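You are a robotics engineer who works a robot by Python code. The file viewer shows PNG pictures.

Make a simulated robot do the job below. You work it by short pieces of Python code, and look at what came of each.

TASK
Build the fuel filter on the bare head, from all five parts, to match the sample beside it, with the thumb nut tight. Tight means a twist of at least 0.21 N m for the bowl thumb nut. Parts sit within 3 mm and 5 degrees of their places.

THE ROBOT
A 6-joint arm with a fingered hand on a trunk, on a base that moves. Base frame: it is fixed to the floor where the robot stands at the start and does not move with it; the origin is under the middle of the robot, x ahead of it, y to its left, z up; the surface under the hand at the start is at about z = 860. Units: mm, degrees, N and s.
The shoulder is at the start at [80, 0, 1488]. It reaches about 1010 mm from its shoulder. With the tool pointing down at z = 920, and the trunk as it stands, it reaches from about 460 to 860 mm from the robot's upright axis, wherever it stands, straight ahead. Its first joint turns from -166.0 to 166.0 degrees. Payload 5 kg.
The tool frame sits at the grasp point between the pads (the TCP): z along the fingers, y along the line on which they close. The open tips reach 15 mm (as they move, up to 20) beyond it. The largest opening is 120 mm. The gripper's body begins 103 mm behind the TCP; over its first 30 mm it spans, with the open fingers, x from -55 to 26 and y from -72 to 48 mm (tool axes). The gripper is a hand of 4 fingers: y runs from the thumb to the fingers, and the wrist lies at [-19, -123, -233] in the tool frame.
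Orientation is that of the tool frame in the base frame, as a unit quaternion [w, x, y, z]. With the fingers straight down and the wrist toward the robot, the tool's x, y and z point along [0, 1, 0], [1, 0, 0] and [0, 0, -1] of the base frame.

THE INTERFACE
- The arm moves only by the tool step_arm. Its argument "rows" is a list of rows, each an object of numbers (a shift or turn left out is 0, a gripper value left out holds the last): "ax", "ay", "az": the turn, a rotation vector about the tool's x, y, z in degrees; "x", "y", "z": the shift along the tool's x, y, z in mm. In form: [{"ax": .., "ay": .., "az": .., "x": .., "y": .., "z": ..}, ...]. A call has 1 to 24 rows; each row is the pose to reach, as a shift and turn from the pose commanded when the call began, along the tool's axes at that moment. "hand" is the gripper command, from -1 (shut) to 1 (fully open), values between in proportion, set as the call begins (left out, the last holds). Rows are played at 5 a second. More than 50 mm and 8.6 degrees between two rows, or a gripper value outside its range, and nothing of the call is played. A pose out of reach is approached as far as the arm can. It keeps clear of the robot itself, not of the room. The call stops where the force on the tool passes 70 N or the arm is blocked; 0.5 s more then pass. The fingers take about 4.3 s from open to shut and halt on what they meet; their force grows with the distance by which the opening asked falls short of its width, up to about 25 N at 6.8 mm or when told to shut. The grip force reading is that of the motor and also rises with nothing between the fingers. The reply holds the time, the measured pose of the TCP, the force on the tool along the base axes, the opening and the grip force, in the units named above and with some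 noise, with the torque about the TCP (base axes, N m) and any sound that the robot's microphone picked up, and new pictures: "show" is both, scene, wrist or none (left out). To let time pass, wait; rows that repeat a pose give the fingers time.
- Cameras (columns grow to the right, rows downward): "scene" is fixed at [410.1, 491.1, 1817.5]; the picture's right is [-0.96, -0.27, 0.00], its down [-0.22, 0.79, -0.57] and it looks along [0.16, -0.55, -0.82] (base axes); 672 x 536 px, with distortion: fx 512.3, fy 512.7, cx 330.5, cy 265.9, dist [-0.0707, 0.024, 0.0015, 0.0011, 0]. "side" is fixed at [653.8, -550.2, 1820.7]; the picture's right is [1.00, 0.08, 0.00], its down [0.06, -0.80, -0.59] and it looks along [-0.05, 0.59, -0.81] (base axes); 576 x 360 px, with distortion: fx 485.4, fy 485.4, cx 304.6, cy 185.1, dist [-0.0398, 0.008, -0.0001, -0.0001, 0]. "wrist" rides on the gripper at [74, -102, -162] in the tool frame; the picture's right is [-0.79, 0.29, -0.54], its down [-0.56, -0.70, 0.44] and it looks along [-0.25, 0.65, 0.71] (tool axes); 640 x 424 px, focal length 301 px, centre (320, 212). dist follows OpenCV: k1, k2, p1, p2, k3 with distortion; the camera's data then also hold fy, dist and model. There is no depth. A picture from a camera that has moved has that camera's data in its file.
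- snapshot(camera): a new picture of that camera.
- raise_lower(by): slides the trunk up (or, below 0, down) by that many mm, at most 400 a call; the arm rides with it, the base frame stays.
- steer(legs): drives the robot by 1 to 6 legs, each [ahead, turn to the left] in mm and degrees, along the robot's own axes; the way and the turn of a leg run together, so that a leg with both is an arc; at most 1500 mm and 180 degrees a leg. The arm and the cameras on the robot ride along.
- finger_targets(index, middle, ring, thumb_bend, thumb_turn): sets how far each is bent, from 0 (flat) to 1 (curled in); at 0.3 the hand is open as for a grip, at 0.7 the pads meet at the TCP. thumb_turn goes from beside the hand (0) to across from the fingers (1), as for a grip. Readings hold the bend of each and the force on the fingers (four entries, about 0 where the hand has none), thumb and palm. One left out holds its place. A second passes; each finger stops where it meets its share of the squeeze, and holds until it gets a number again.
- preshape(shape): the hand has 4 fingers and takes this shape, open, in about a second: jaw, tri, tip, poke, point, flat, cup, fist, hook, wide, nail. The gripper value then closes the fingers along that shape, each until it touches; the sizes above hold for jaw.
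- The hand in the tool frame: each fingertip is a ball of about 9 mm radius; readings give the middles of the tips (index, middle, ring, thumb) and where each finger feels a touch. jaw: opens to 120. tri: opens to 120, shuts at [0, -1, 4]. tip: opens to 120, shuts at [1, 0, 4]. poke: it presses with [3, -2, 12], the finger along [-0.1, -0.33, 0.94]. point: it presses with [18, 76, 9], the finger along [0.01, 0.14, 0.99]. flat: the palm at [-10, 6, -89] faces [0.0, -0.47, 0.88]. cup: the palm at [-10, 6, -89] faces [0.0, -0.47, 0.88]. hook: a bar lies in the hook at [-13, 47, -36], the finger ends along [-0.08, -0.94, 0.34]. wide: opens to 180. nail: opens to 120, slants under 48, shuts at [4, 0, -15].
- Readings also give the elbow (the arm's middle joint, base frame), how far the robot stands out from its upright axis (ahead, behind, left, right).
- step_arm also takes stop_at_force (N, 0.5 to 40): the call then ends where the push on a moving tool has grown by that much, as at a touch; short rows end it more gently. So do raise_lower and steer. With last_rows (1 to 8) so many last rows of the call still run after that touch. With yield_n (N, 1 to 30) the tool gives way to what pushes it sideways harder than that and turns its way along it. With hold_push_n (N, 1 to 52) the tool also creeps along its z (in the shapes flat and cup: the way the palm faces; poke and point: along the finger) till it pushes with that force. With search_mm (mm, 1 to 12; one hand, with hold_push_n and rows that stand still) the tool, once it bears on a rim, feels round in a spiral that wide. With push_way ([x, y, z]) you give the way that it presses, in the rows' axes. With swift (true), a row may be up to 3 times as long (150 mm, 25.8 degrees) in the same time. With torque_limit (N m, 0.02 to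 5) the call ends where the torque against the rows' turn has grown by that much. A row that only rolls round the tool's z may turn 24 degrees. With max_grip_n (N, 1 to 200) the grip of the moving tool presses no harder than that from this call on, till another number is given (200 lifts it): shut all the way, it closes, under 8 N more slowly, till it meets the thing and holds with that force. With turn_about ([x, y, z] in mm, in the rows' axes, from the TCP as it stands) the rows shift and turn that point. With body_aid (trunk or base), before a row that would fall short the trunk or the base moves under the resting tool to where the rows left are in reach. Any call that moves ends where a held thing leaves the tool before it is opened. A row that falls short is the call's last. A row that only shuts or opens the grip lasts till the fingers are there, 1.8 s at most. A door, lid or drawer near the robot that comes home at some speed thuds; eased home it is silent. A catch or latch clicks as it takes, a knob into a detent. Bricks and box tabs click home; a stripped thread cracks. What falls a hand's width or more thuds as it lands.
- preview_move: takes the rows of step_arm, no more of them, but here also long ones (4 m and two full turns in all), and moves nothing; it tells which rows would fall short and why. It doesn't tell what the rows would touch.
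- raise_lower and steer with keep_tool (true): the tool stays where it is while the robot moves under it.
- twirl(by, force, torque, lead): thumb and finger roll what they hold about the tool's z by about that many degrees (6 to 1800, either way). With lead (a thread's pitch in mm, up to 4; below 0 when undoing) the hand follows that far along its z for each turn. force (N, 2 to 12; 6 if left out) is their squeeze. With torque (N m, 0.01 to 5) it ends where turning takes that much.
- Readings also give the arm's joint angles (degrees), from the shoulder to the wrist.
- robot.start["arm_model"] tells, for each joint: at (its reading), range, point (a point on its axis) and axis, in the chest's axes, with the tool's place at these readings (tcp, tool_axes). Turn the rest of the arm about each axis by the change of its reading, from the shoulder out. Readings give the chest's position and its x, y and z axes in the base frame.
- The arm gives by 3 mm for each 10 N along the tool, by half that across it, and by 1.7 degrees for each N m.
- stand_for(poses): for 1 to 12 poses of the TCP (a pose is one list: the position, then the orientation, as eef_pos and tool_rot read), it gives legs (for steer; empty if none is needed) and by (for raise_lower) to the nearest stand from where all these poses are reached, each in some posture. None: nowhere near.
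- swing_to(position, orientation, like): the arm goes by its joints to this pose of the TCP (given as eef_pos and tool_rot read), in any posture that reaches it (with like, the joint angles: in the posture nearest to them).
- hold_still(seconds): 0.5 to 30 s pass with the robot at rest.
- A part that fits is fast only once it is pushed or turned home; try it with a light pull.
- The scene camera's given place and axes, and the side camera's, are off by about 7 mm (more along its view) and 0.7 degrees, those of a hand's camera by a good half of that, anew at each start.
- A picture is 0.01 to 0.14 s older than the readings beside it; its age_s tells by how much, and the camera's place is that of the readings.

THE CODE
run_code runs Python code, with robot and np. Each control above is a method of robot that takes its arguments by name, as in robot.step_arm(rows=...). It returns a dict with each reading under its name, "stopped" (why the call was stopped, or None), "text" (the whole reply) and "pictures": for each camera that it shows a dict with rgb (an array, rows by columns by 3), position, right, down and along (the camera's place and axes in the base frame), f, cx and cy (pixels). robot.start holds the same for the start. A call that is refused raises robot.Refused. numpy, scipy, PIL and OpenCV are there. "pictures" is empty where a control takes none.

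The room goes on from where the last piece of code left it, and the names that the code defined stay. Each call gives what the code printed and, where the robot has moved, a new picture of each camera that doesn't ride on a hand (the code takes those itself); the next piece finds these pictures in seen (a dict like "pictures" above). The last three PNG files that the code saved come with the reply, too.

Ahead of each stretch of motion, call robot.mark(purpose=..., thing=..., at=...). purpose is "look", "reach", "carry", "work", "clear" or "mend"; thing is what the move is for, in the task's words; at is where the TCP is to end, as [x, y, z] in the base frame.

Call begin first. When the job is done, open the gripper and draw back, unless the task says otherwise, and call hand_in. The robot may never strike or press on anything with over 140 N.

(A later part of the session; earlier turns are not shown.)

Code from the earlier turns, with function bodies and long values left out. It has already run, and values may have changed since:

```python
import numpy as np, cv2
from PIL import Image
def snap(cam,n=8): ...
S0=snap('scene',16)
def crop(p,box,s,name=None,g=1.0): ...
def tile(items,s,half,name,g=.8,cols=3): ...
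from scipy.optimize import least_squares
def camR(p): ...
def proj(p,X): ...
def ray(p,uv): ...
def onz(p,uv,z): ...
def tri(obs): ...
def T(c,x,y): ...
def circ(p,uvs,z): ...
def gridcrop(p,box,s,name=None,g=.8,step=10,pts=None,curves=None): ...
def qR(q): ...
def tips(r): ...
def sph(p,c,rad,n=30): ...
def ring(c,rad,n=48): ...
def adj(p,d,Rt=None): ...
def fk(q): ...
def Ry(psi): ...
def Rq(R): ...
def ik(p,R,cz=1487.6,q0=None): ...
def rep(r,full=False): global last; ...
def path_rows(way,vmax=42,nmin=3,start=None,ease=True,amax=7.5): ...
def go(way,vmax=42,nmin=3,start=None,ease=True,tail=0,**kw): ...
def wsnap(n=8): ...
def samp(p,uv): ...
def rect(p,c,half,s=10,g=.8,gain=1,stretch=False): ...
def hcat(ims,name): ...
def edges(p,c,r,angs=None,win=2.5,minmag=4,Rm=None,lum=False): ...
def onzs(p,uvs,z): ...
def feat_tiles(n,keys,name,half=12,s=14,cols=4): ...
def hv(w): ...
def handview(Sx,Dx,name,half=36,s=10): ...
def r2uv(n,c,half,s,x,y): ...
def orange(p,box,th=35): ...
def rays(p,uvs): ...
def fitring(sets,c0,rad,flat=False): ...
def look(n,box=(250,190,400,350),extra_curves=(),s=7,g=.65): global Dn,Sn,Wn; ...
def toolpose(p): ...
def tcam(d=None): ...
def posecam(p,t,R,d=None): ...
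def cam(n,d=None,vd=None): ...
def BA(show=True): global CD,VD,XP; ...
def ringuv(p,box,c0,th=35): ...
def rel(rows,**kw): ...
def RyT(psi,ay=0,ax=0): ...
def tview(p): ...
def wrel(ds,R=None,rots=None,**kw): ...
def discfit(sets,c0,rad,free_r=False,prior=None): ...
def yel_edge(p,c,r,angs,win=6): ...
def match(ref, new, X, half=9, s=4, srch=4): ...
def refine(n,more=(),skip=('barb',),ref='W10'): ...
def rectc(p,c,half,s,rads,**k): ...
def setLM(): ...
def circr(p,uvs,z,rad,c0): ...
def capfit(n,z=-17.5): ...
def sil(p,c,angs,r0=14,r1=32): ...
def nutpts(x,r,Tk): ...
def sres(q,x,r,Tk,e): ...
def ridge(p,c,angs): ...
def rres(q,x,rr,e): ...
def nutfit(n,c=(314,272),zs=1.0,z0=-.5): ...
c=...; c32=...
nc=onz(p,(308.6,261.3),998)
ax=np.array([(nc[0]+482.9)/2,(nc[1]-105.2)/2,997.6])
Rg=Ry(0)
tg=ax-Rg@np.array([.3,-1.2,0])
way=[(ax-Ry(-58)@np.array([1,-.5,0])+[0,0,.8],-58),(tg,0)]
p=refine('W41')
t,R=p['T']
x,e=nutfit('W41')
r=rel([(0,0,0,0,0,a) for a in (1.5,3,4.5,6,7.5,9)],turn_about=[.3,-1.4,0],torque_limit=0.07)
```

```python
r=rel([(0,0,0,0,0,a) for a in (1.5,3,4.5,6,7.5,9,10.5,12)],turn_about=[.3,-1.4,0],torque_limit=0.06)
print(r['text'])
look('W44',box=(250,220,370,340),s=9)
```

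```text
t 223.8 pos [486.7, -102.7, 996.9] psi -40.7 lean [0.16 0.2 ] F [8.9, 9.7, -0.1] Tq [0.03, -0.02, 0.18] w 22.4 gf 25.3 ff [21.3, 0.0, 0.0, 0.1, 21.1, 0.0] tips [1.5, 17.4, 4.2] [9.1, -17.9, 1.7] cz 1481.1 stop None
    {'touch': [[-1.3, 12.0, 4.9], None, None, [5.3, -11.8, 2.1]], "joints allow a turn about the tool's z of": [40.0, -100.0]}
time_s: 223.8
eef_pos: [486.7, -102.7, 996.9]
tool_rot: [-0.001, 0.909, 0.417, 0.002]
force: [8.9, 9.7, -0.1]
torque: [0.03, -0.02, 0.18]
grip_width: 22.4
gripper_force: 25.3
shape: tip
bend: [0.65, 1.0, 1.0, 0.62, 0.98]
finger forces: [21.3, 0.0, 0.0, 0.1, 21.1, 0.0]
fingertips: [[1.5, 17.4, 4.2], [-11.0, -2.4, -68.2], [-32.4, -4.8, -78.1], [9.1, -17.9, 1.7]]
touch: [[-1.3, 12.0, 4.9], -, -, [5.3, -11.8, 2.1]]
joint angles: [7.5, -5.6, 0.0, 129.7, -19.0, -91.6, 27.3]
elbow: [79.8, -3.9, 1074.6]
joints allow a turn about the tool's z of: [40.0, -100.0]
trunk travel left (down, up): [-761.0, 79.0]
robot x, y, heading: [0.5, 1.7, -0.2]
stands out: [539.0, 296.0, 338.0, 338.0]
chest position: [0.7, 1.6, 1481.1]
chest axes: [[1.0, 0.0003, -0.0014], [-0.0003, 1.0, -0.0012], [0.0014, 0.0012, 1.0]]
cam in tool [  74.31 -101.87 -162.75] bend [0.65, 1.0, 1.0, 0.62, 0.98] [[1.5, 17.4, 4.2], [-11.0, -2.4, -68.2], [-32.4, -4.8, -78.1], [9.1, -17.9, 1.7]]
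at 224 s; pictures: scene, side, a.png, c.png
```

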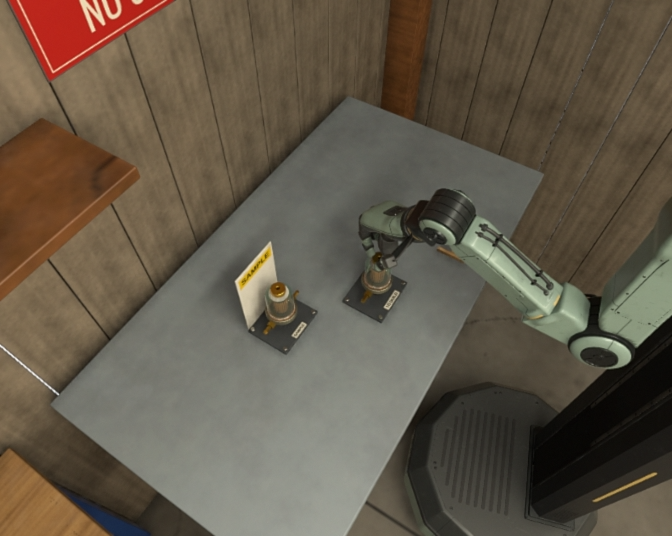

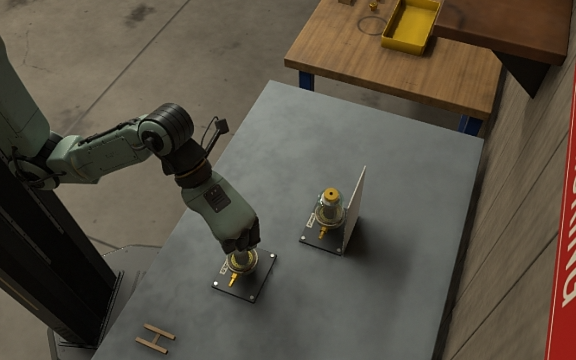

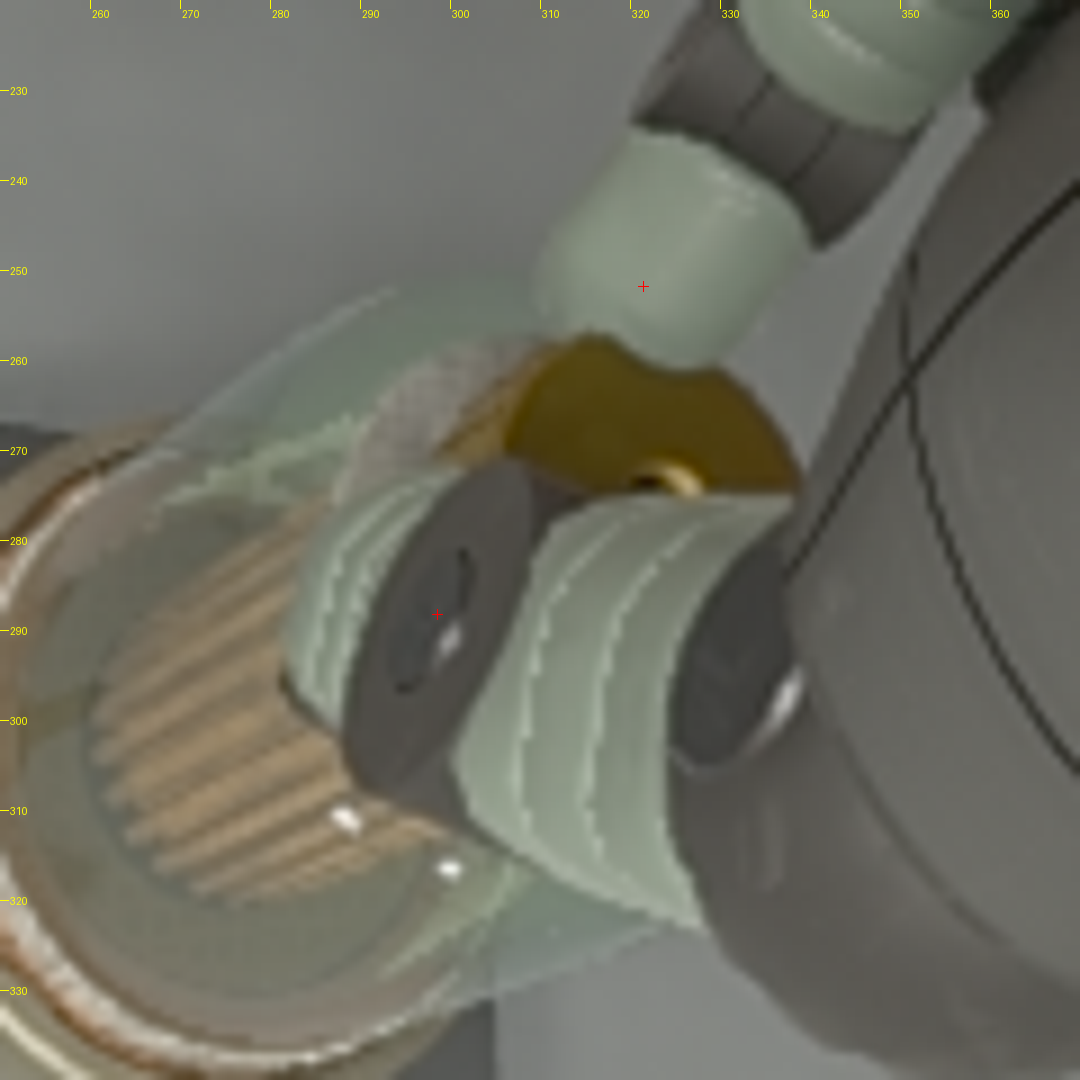

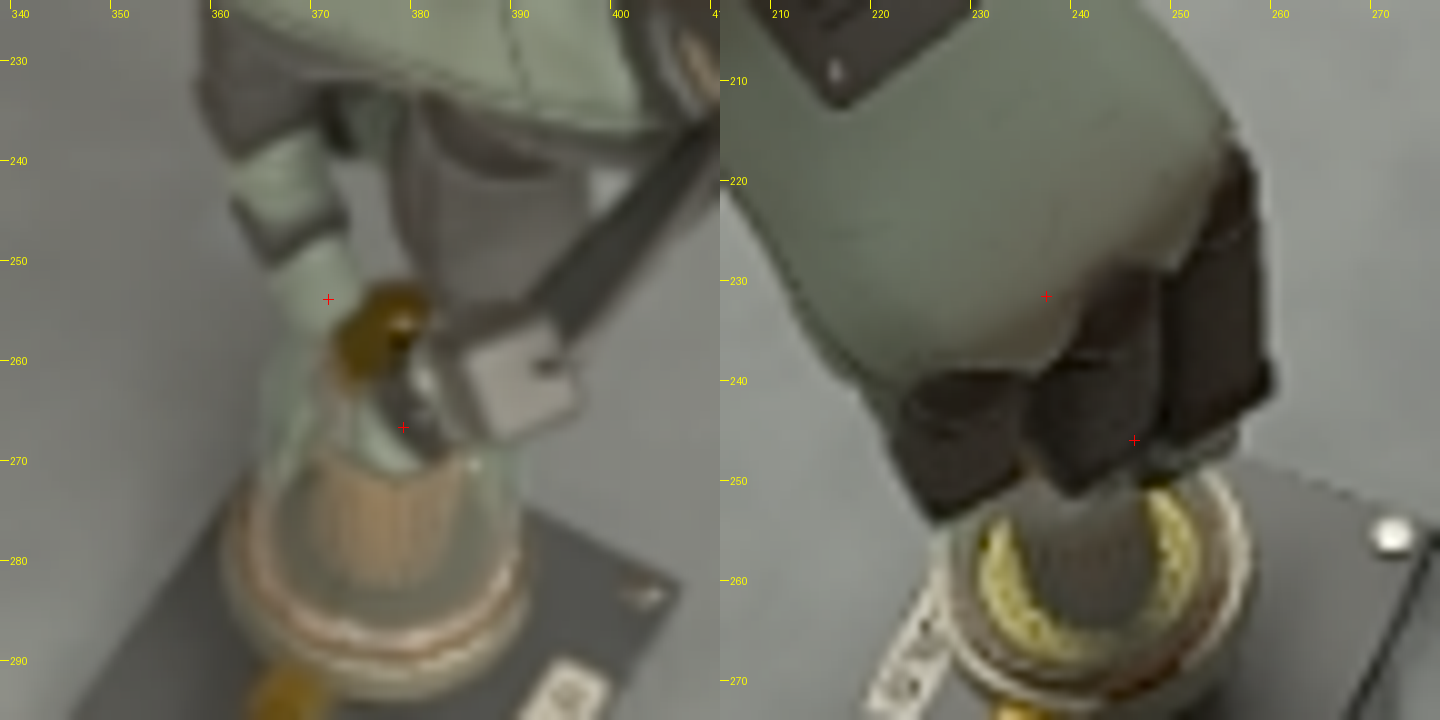

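```python
robot.mark(purpose='clear',thing='thumb nut',at=[483,-106,1060])
r=rel([(0,0,0)],hand=hv(50))
if max(r['finger forces'])<1:
    r=go([((483,-107,1025),-35),((483,-112,1060),-15)],30,hand=hv(80))
    look('W45',box=(190,240,330,370),s=8)
    p=refine('W45')
    gridcrop(Wn,(0,0,640,424),2,'b.png',step=50)
```

```text
t 225.8 pos [485.6, -104.1, 998.0] psi -40.8 lean [0.11 0.3 ] F [-0.6, -0.2, -0.8] Tq [-0.02, -0.01, 0.04] w 48.7 gf 0.1 ff [0.0, 0.0, 0.0, 0.1, 0.0, 0.0] tips [0.5, 34.2, 4.9] [-0.4, -36.2, 3.6] cz 1482.0 stop None
    {'mean force': [1.97, 2.61, -0.15], "joints allow a turn about the tool's z of": [40.0, -100.0]}
t 227.3 pos [481.7, -115.3, 1059.7] psi -15.4 lean [-0.3  -0.37] F [1.1, 0.2, -0.2] Tq [0.03, 0.0, 0.02] w 82.6 gf 0.0 ff [0.0, 0.0, 0.0, 0.1, 0.1, 0.0] tips [-0.2, 48.8, 4.6] [-0.2, -49.8, 3.3] cz 1482.0 stop None
    {"joints allow a turn about the tool's z of": [50.0, -50.0]}
cam in tool [  73.54 -102.8  -163.23] bend [0.42, 0.93, 0.95, 0.43, 1.0] [[-0.2, 48.8, 4.6], [-12.5, -3.6, -54.6], [-32.8, -8.6, -65.9], [-0.2, -49.8, 3.3]]
b++ 0.98 [0.65 0.21]; b-+ 0.96 [0.92 0.1 ]; b-- 0.94 [0.74 0.07]; sb-- 0.93 [0.5  0.21]; lab 0.95 [0.69 0.18]; slab 0.98 [0.75 0.58]; sb-+ 0.96 [0.8  0.46]; snut 0.95 [0.88 0.76]; 
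corr [-0.09  0.63  0.16  0.05 -0.03  0.01] res [-0.    0.04 -0.09  0.06 -0.09  0.03  0.15  0.13  0.04 -0.05 -0.01 -0.17  0.06  0.04 -0.15 -0.14]
at 227 s; pictures: scene, side, a.png, c.png, b.png
```

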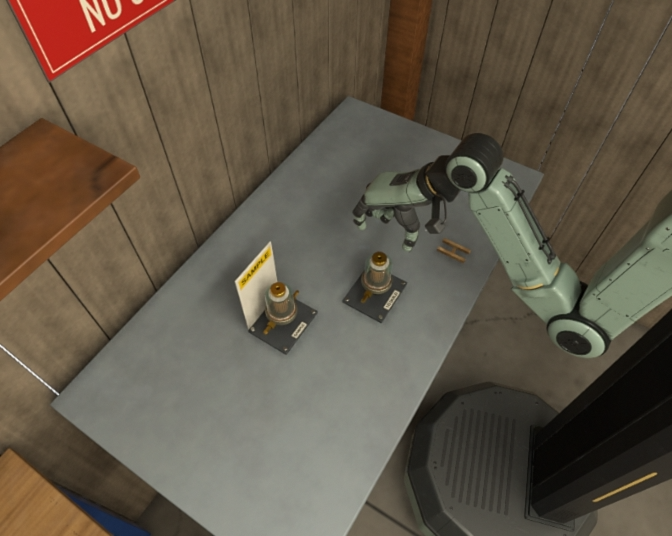

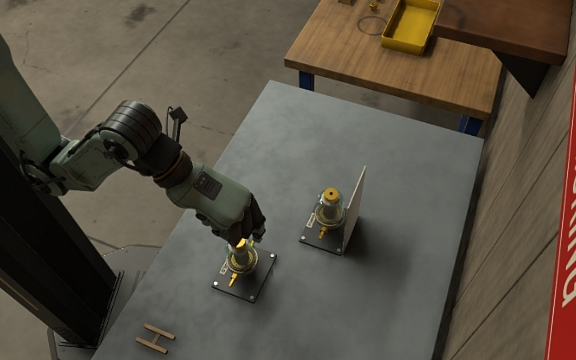

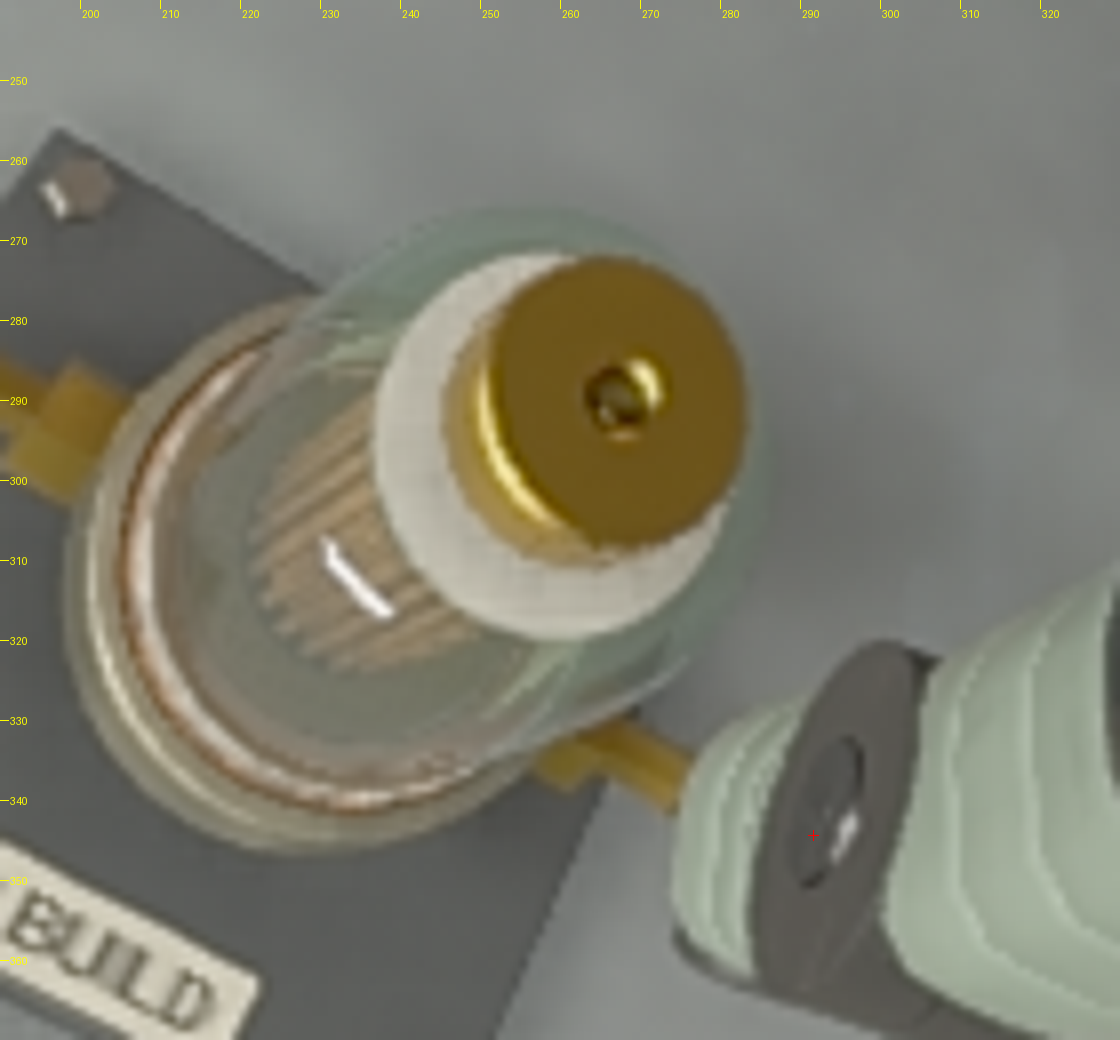

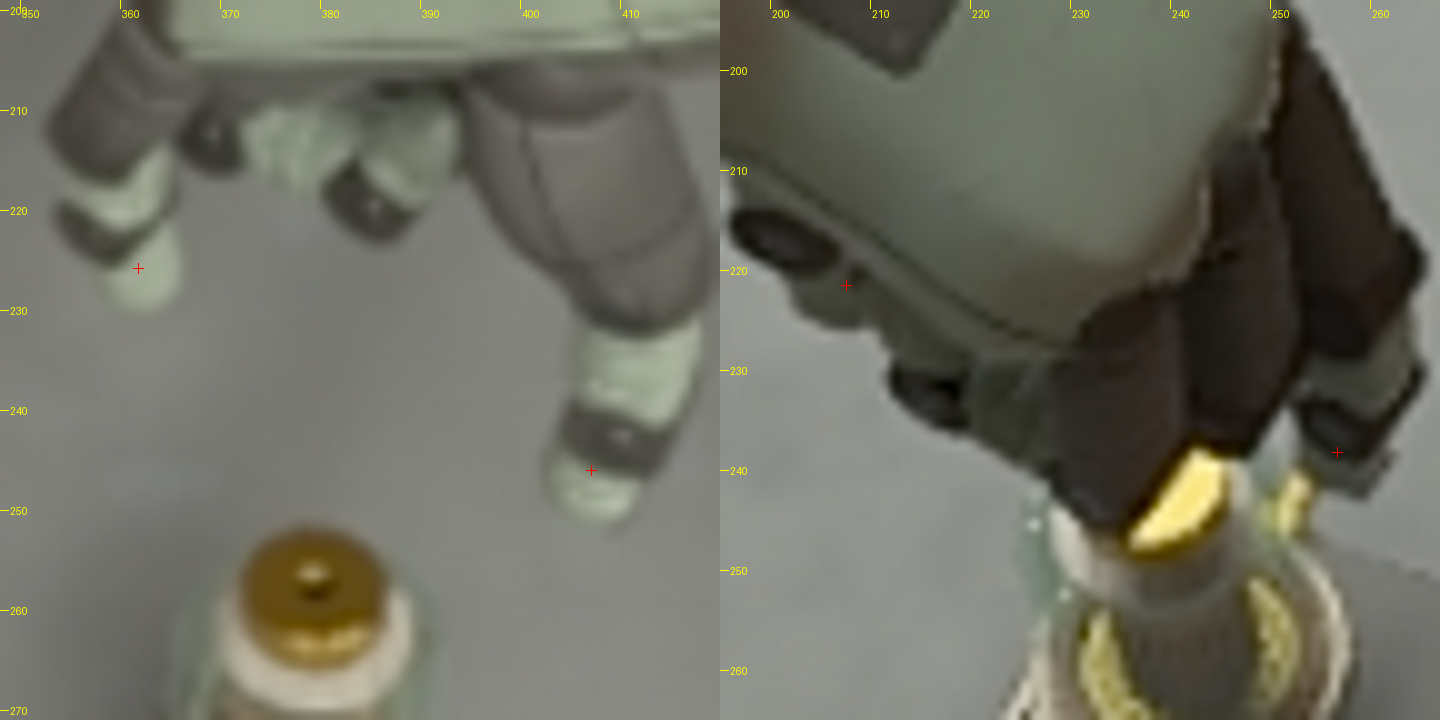

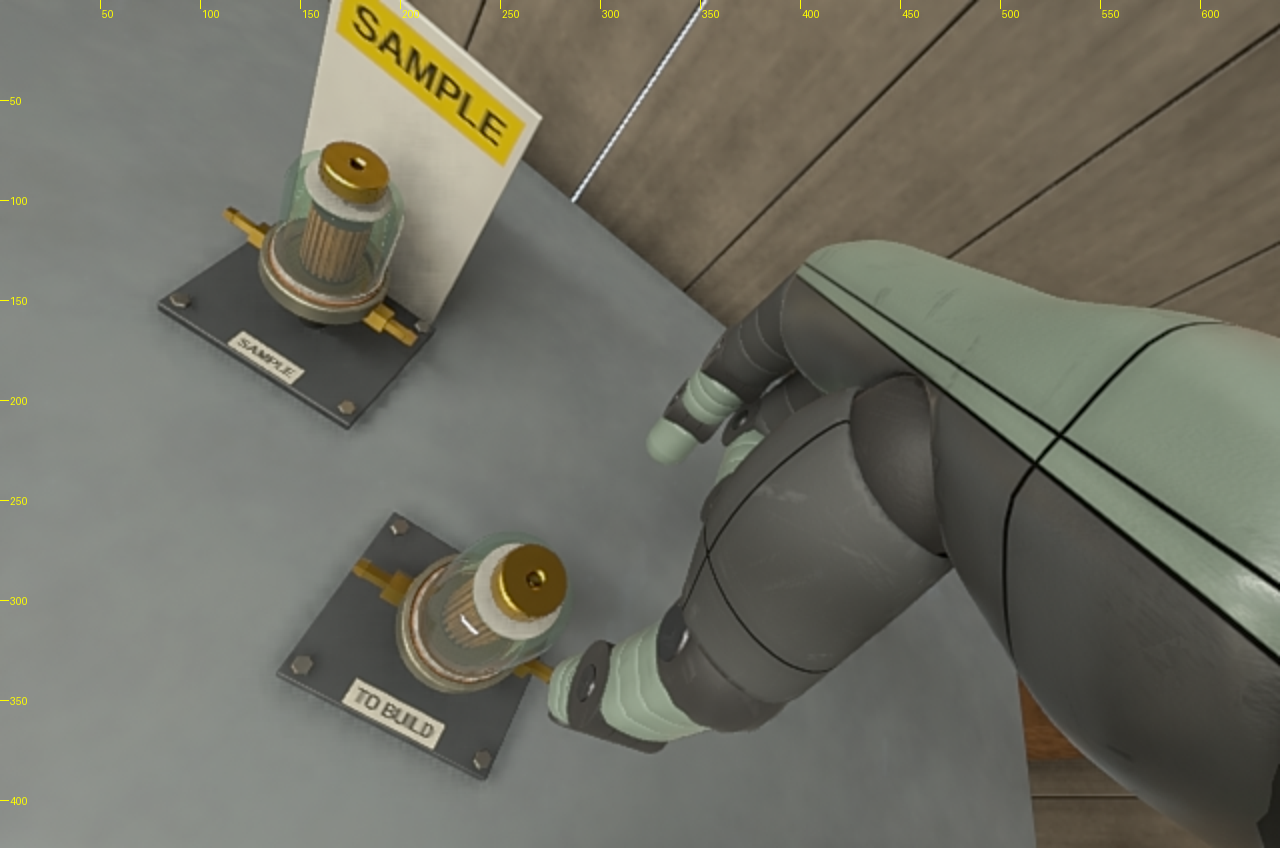

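```python
Sc=cam(Sn)
A=np.array([483,-105.3,0]); B=np.r_[XP['samplenut'][:2],0]
def zon(p,uv,ax):
    s=least_squares(lambda z:proj(p,[ax[0],ax[1],z[0]])[0]-uv,[990]); return s.x[0],s.fun
print('nut z wrist',zon(p,(268,289.7),A),'sample',XP['samplenut'][2])
for nm,ax,an in [('built',A,np.arange(70,230,5)),('sample',B,np.arange(150,290,5))]:
    c=ax+[0,0,981.4]; print(nm,'cap offset',circr(p,edges(p,c,20.3,angs=an,lum=True),981.4,20.3,c)-ax[:2])
top=hcat([rectc(p,A+[0,0,998],36,5,[14.8,3.5]),rectc(p,B+[0,0,998],36,5,[14.8,3.5]),rectc(Sc,A+[0,0,998],36,5,[14.8]),rectc(Sc,B+[0,0,998],36,5,[14.8])],None)
bot=hcat([rectc(p,A+[0,0,923],36,5,[29]),rectc(p,B+[0,0,923],36,5,[29]),rectc(Sc,A+[0,0,923],36,5,[29]),rectc(Sc,B+[0,0,923],36,5,[29])],None)
o=Image.new('RGB',(1440,720)); o.paste(top,(0,0)); o.paste(bot,(0,360)); o.save('a.png')
hcat([crop(S0,(225,225,480,365),3),crop(Sn,(225,225,480,365),3)],'b.png')
```

```text
nut z wrist (np.float64(997.2804324090522), array([-0.27, -0.43])) sample 997.9113198040254
built cap offset [-0.62 -0.29]
sample cap offset [-0.75  0.31]
at 227 s; pictures: a.png, b.png
```

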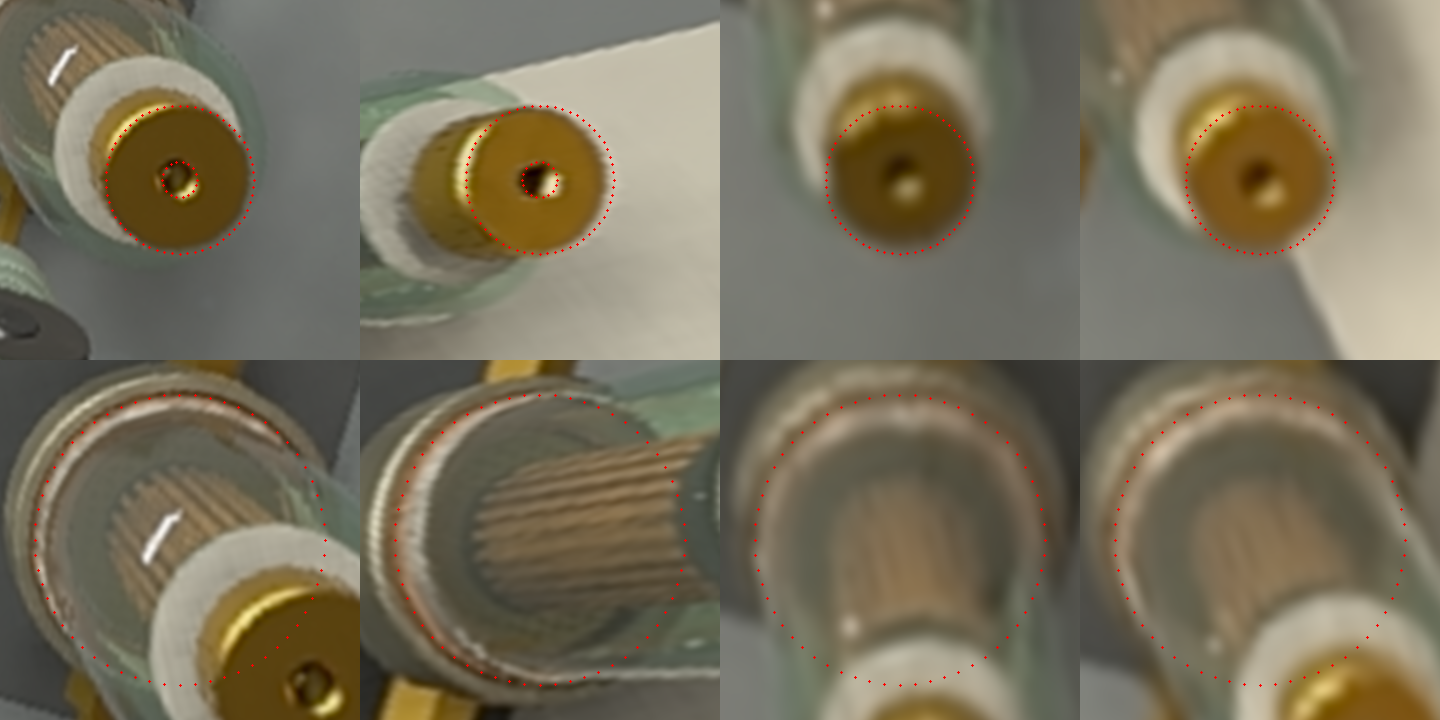

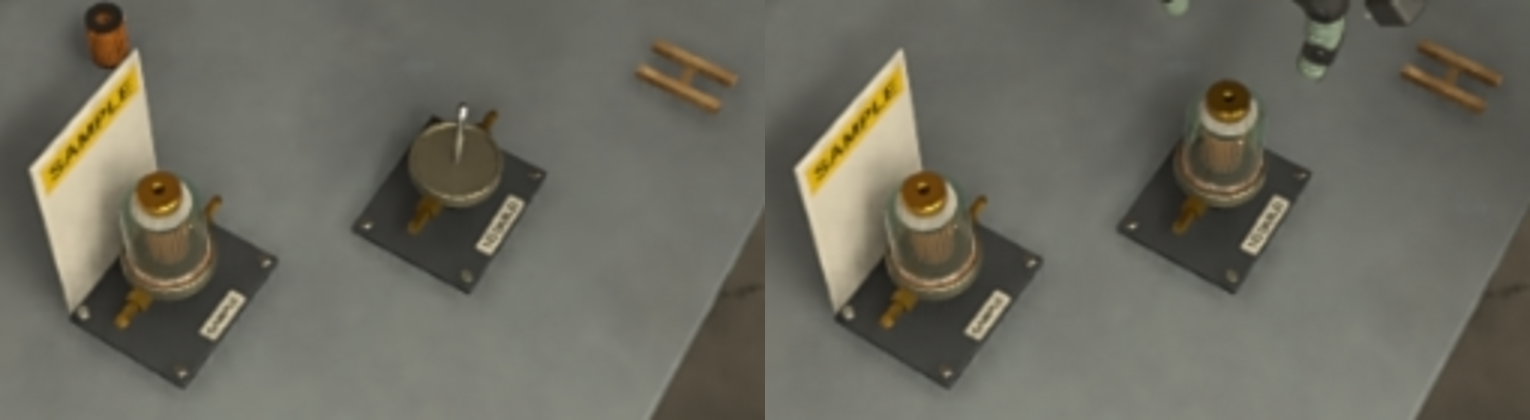

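```python
robot.mark(purpose='clear',thing='fuel filter',at=[550,-260,1130])
way=[((550,-260,1130),-15)]
pv=robot.preview_move(rows=path_rows(way,40)[0])['text']; print(pv)
if pv.startswith('every row'): r=go(way,40,hand=1)
De=snap('side'); crop(De,(200,160,380,310),6,'a.png',.75)
```

```text
every row is in reach
fingertips at the last pose, as now bent (base frame): [[597.0, -271.0, 1125.0], [543.0, -269.0, 1185.0], [533.0, -288.0, 1195.0], [501.0, -246.0, 1126.0]]
t 229.3 pos [549.6, -260.7, 1130.5] psi -15.0 lean [0.02 0.16] F [0.0, -0.2, -0.1] Tq [0.02, 0.01, 0.0] w 113.9 gf 0.1 ff [0.0, 0.0, 0.0, 0.0, 0.0, 0.0] tips [1.0, 65.4, 4.5] [0.2, -70.0, 1.6] cz 1482.0 stop None
    {"joints allow a turn about the tool's z of": [60.0, -40.0]}
at 229 s; pictures: scene, side, a.png
```

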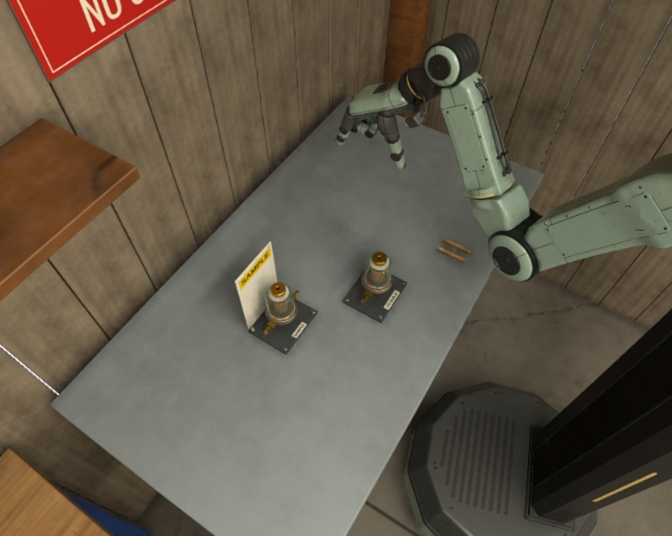

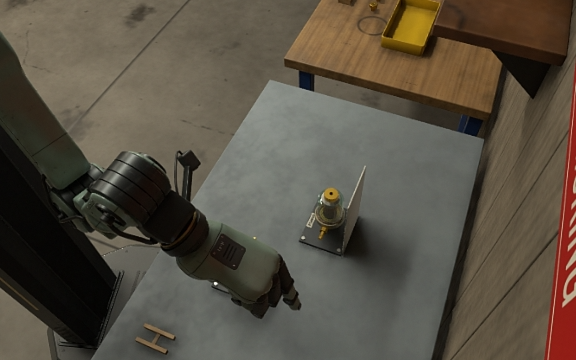

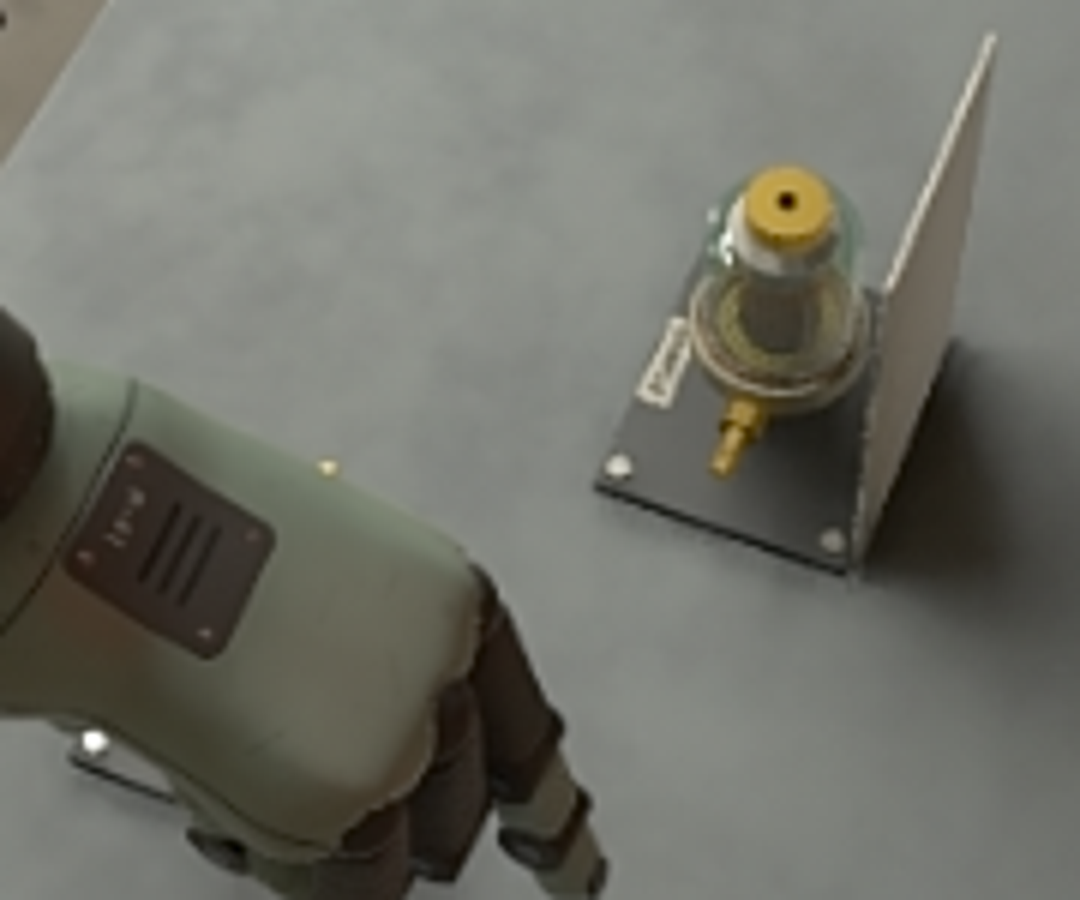

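Request:
hand_in()

```text
Handed in.
```

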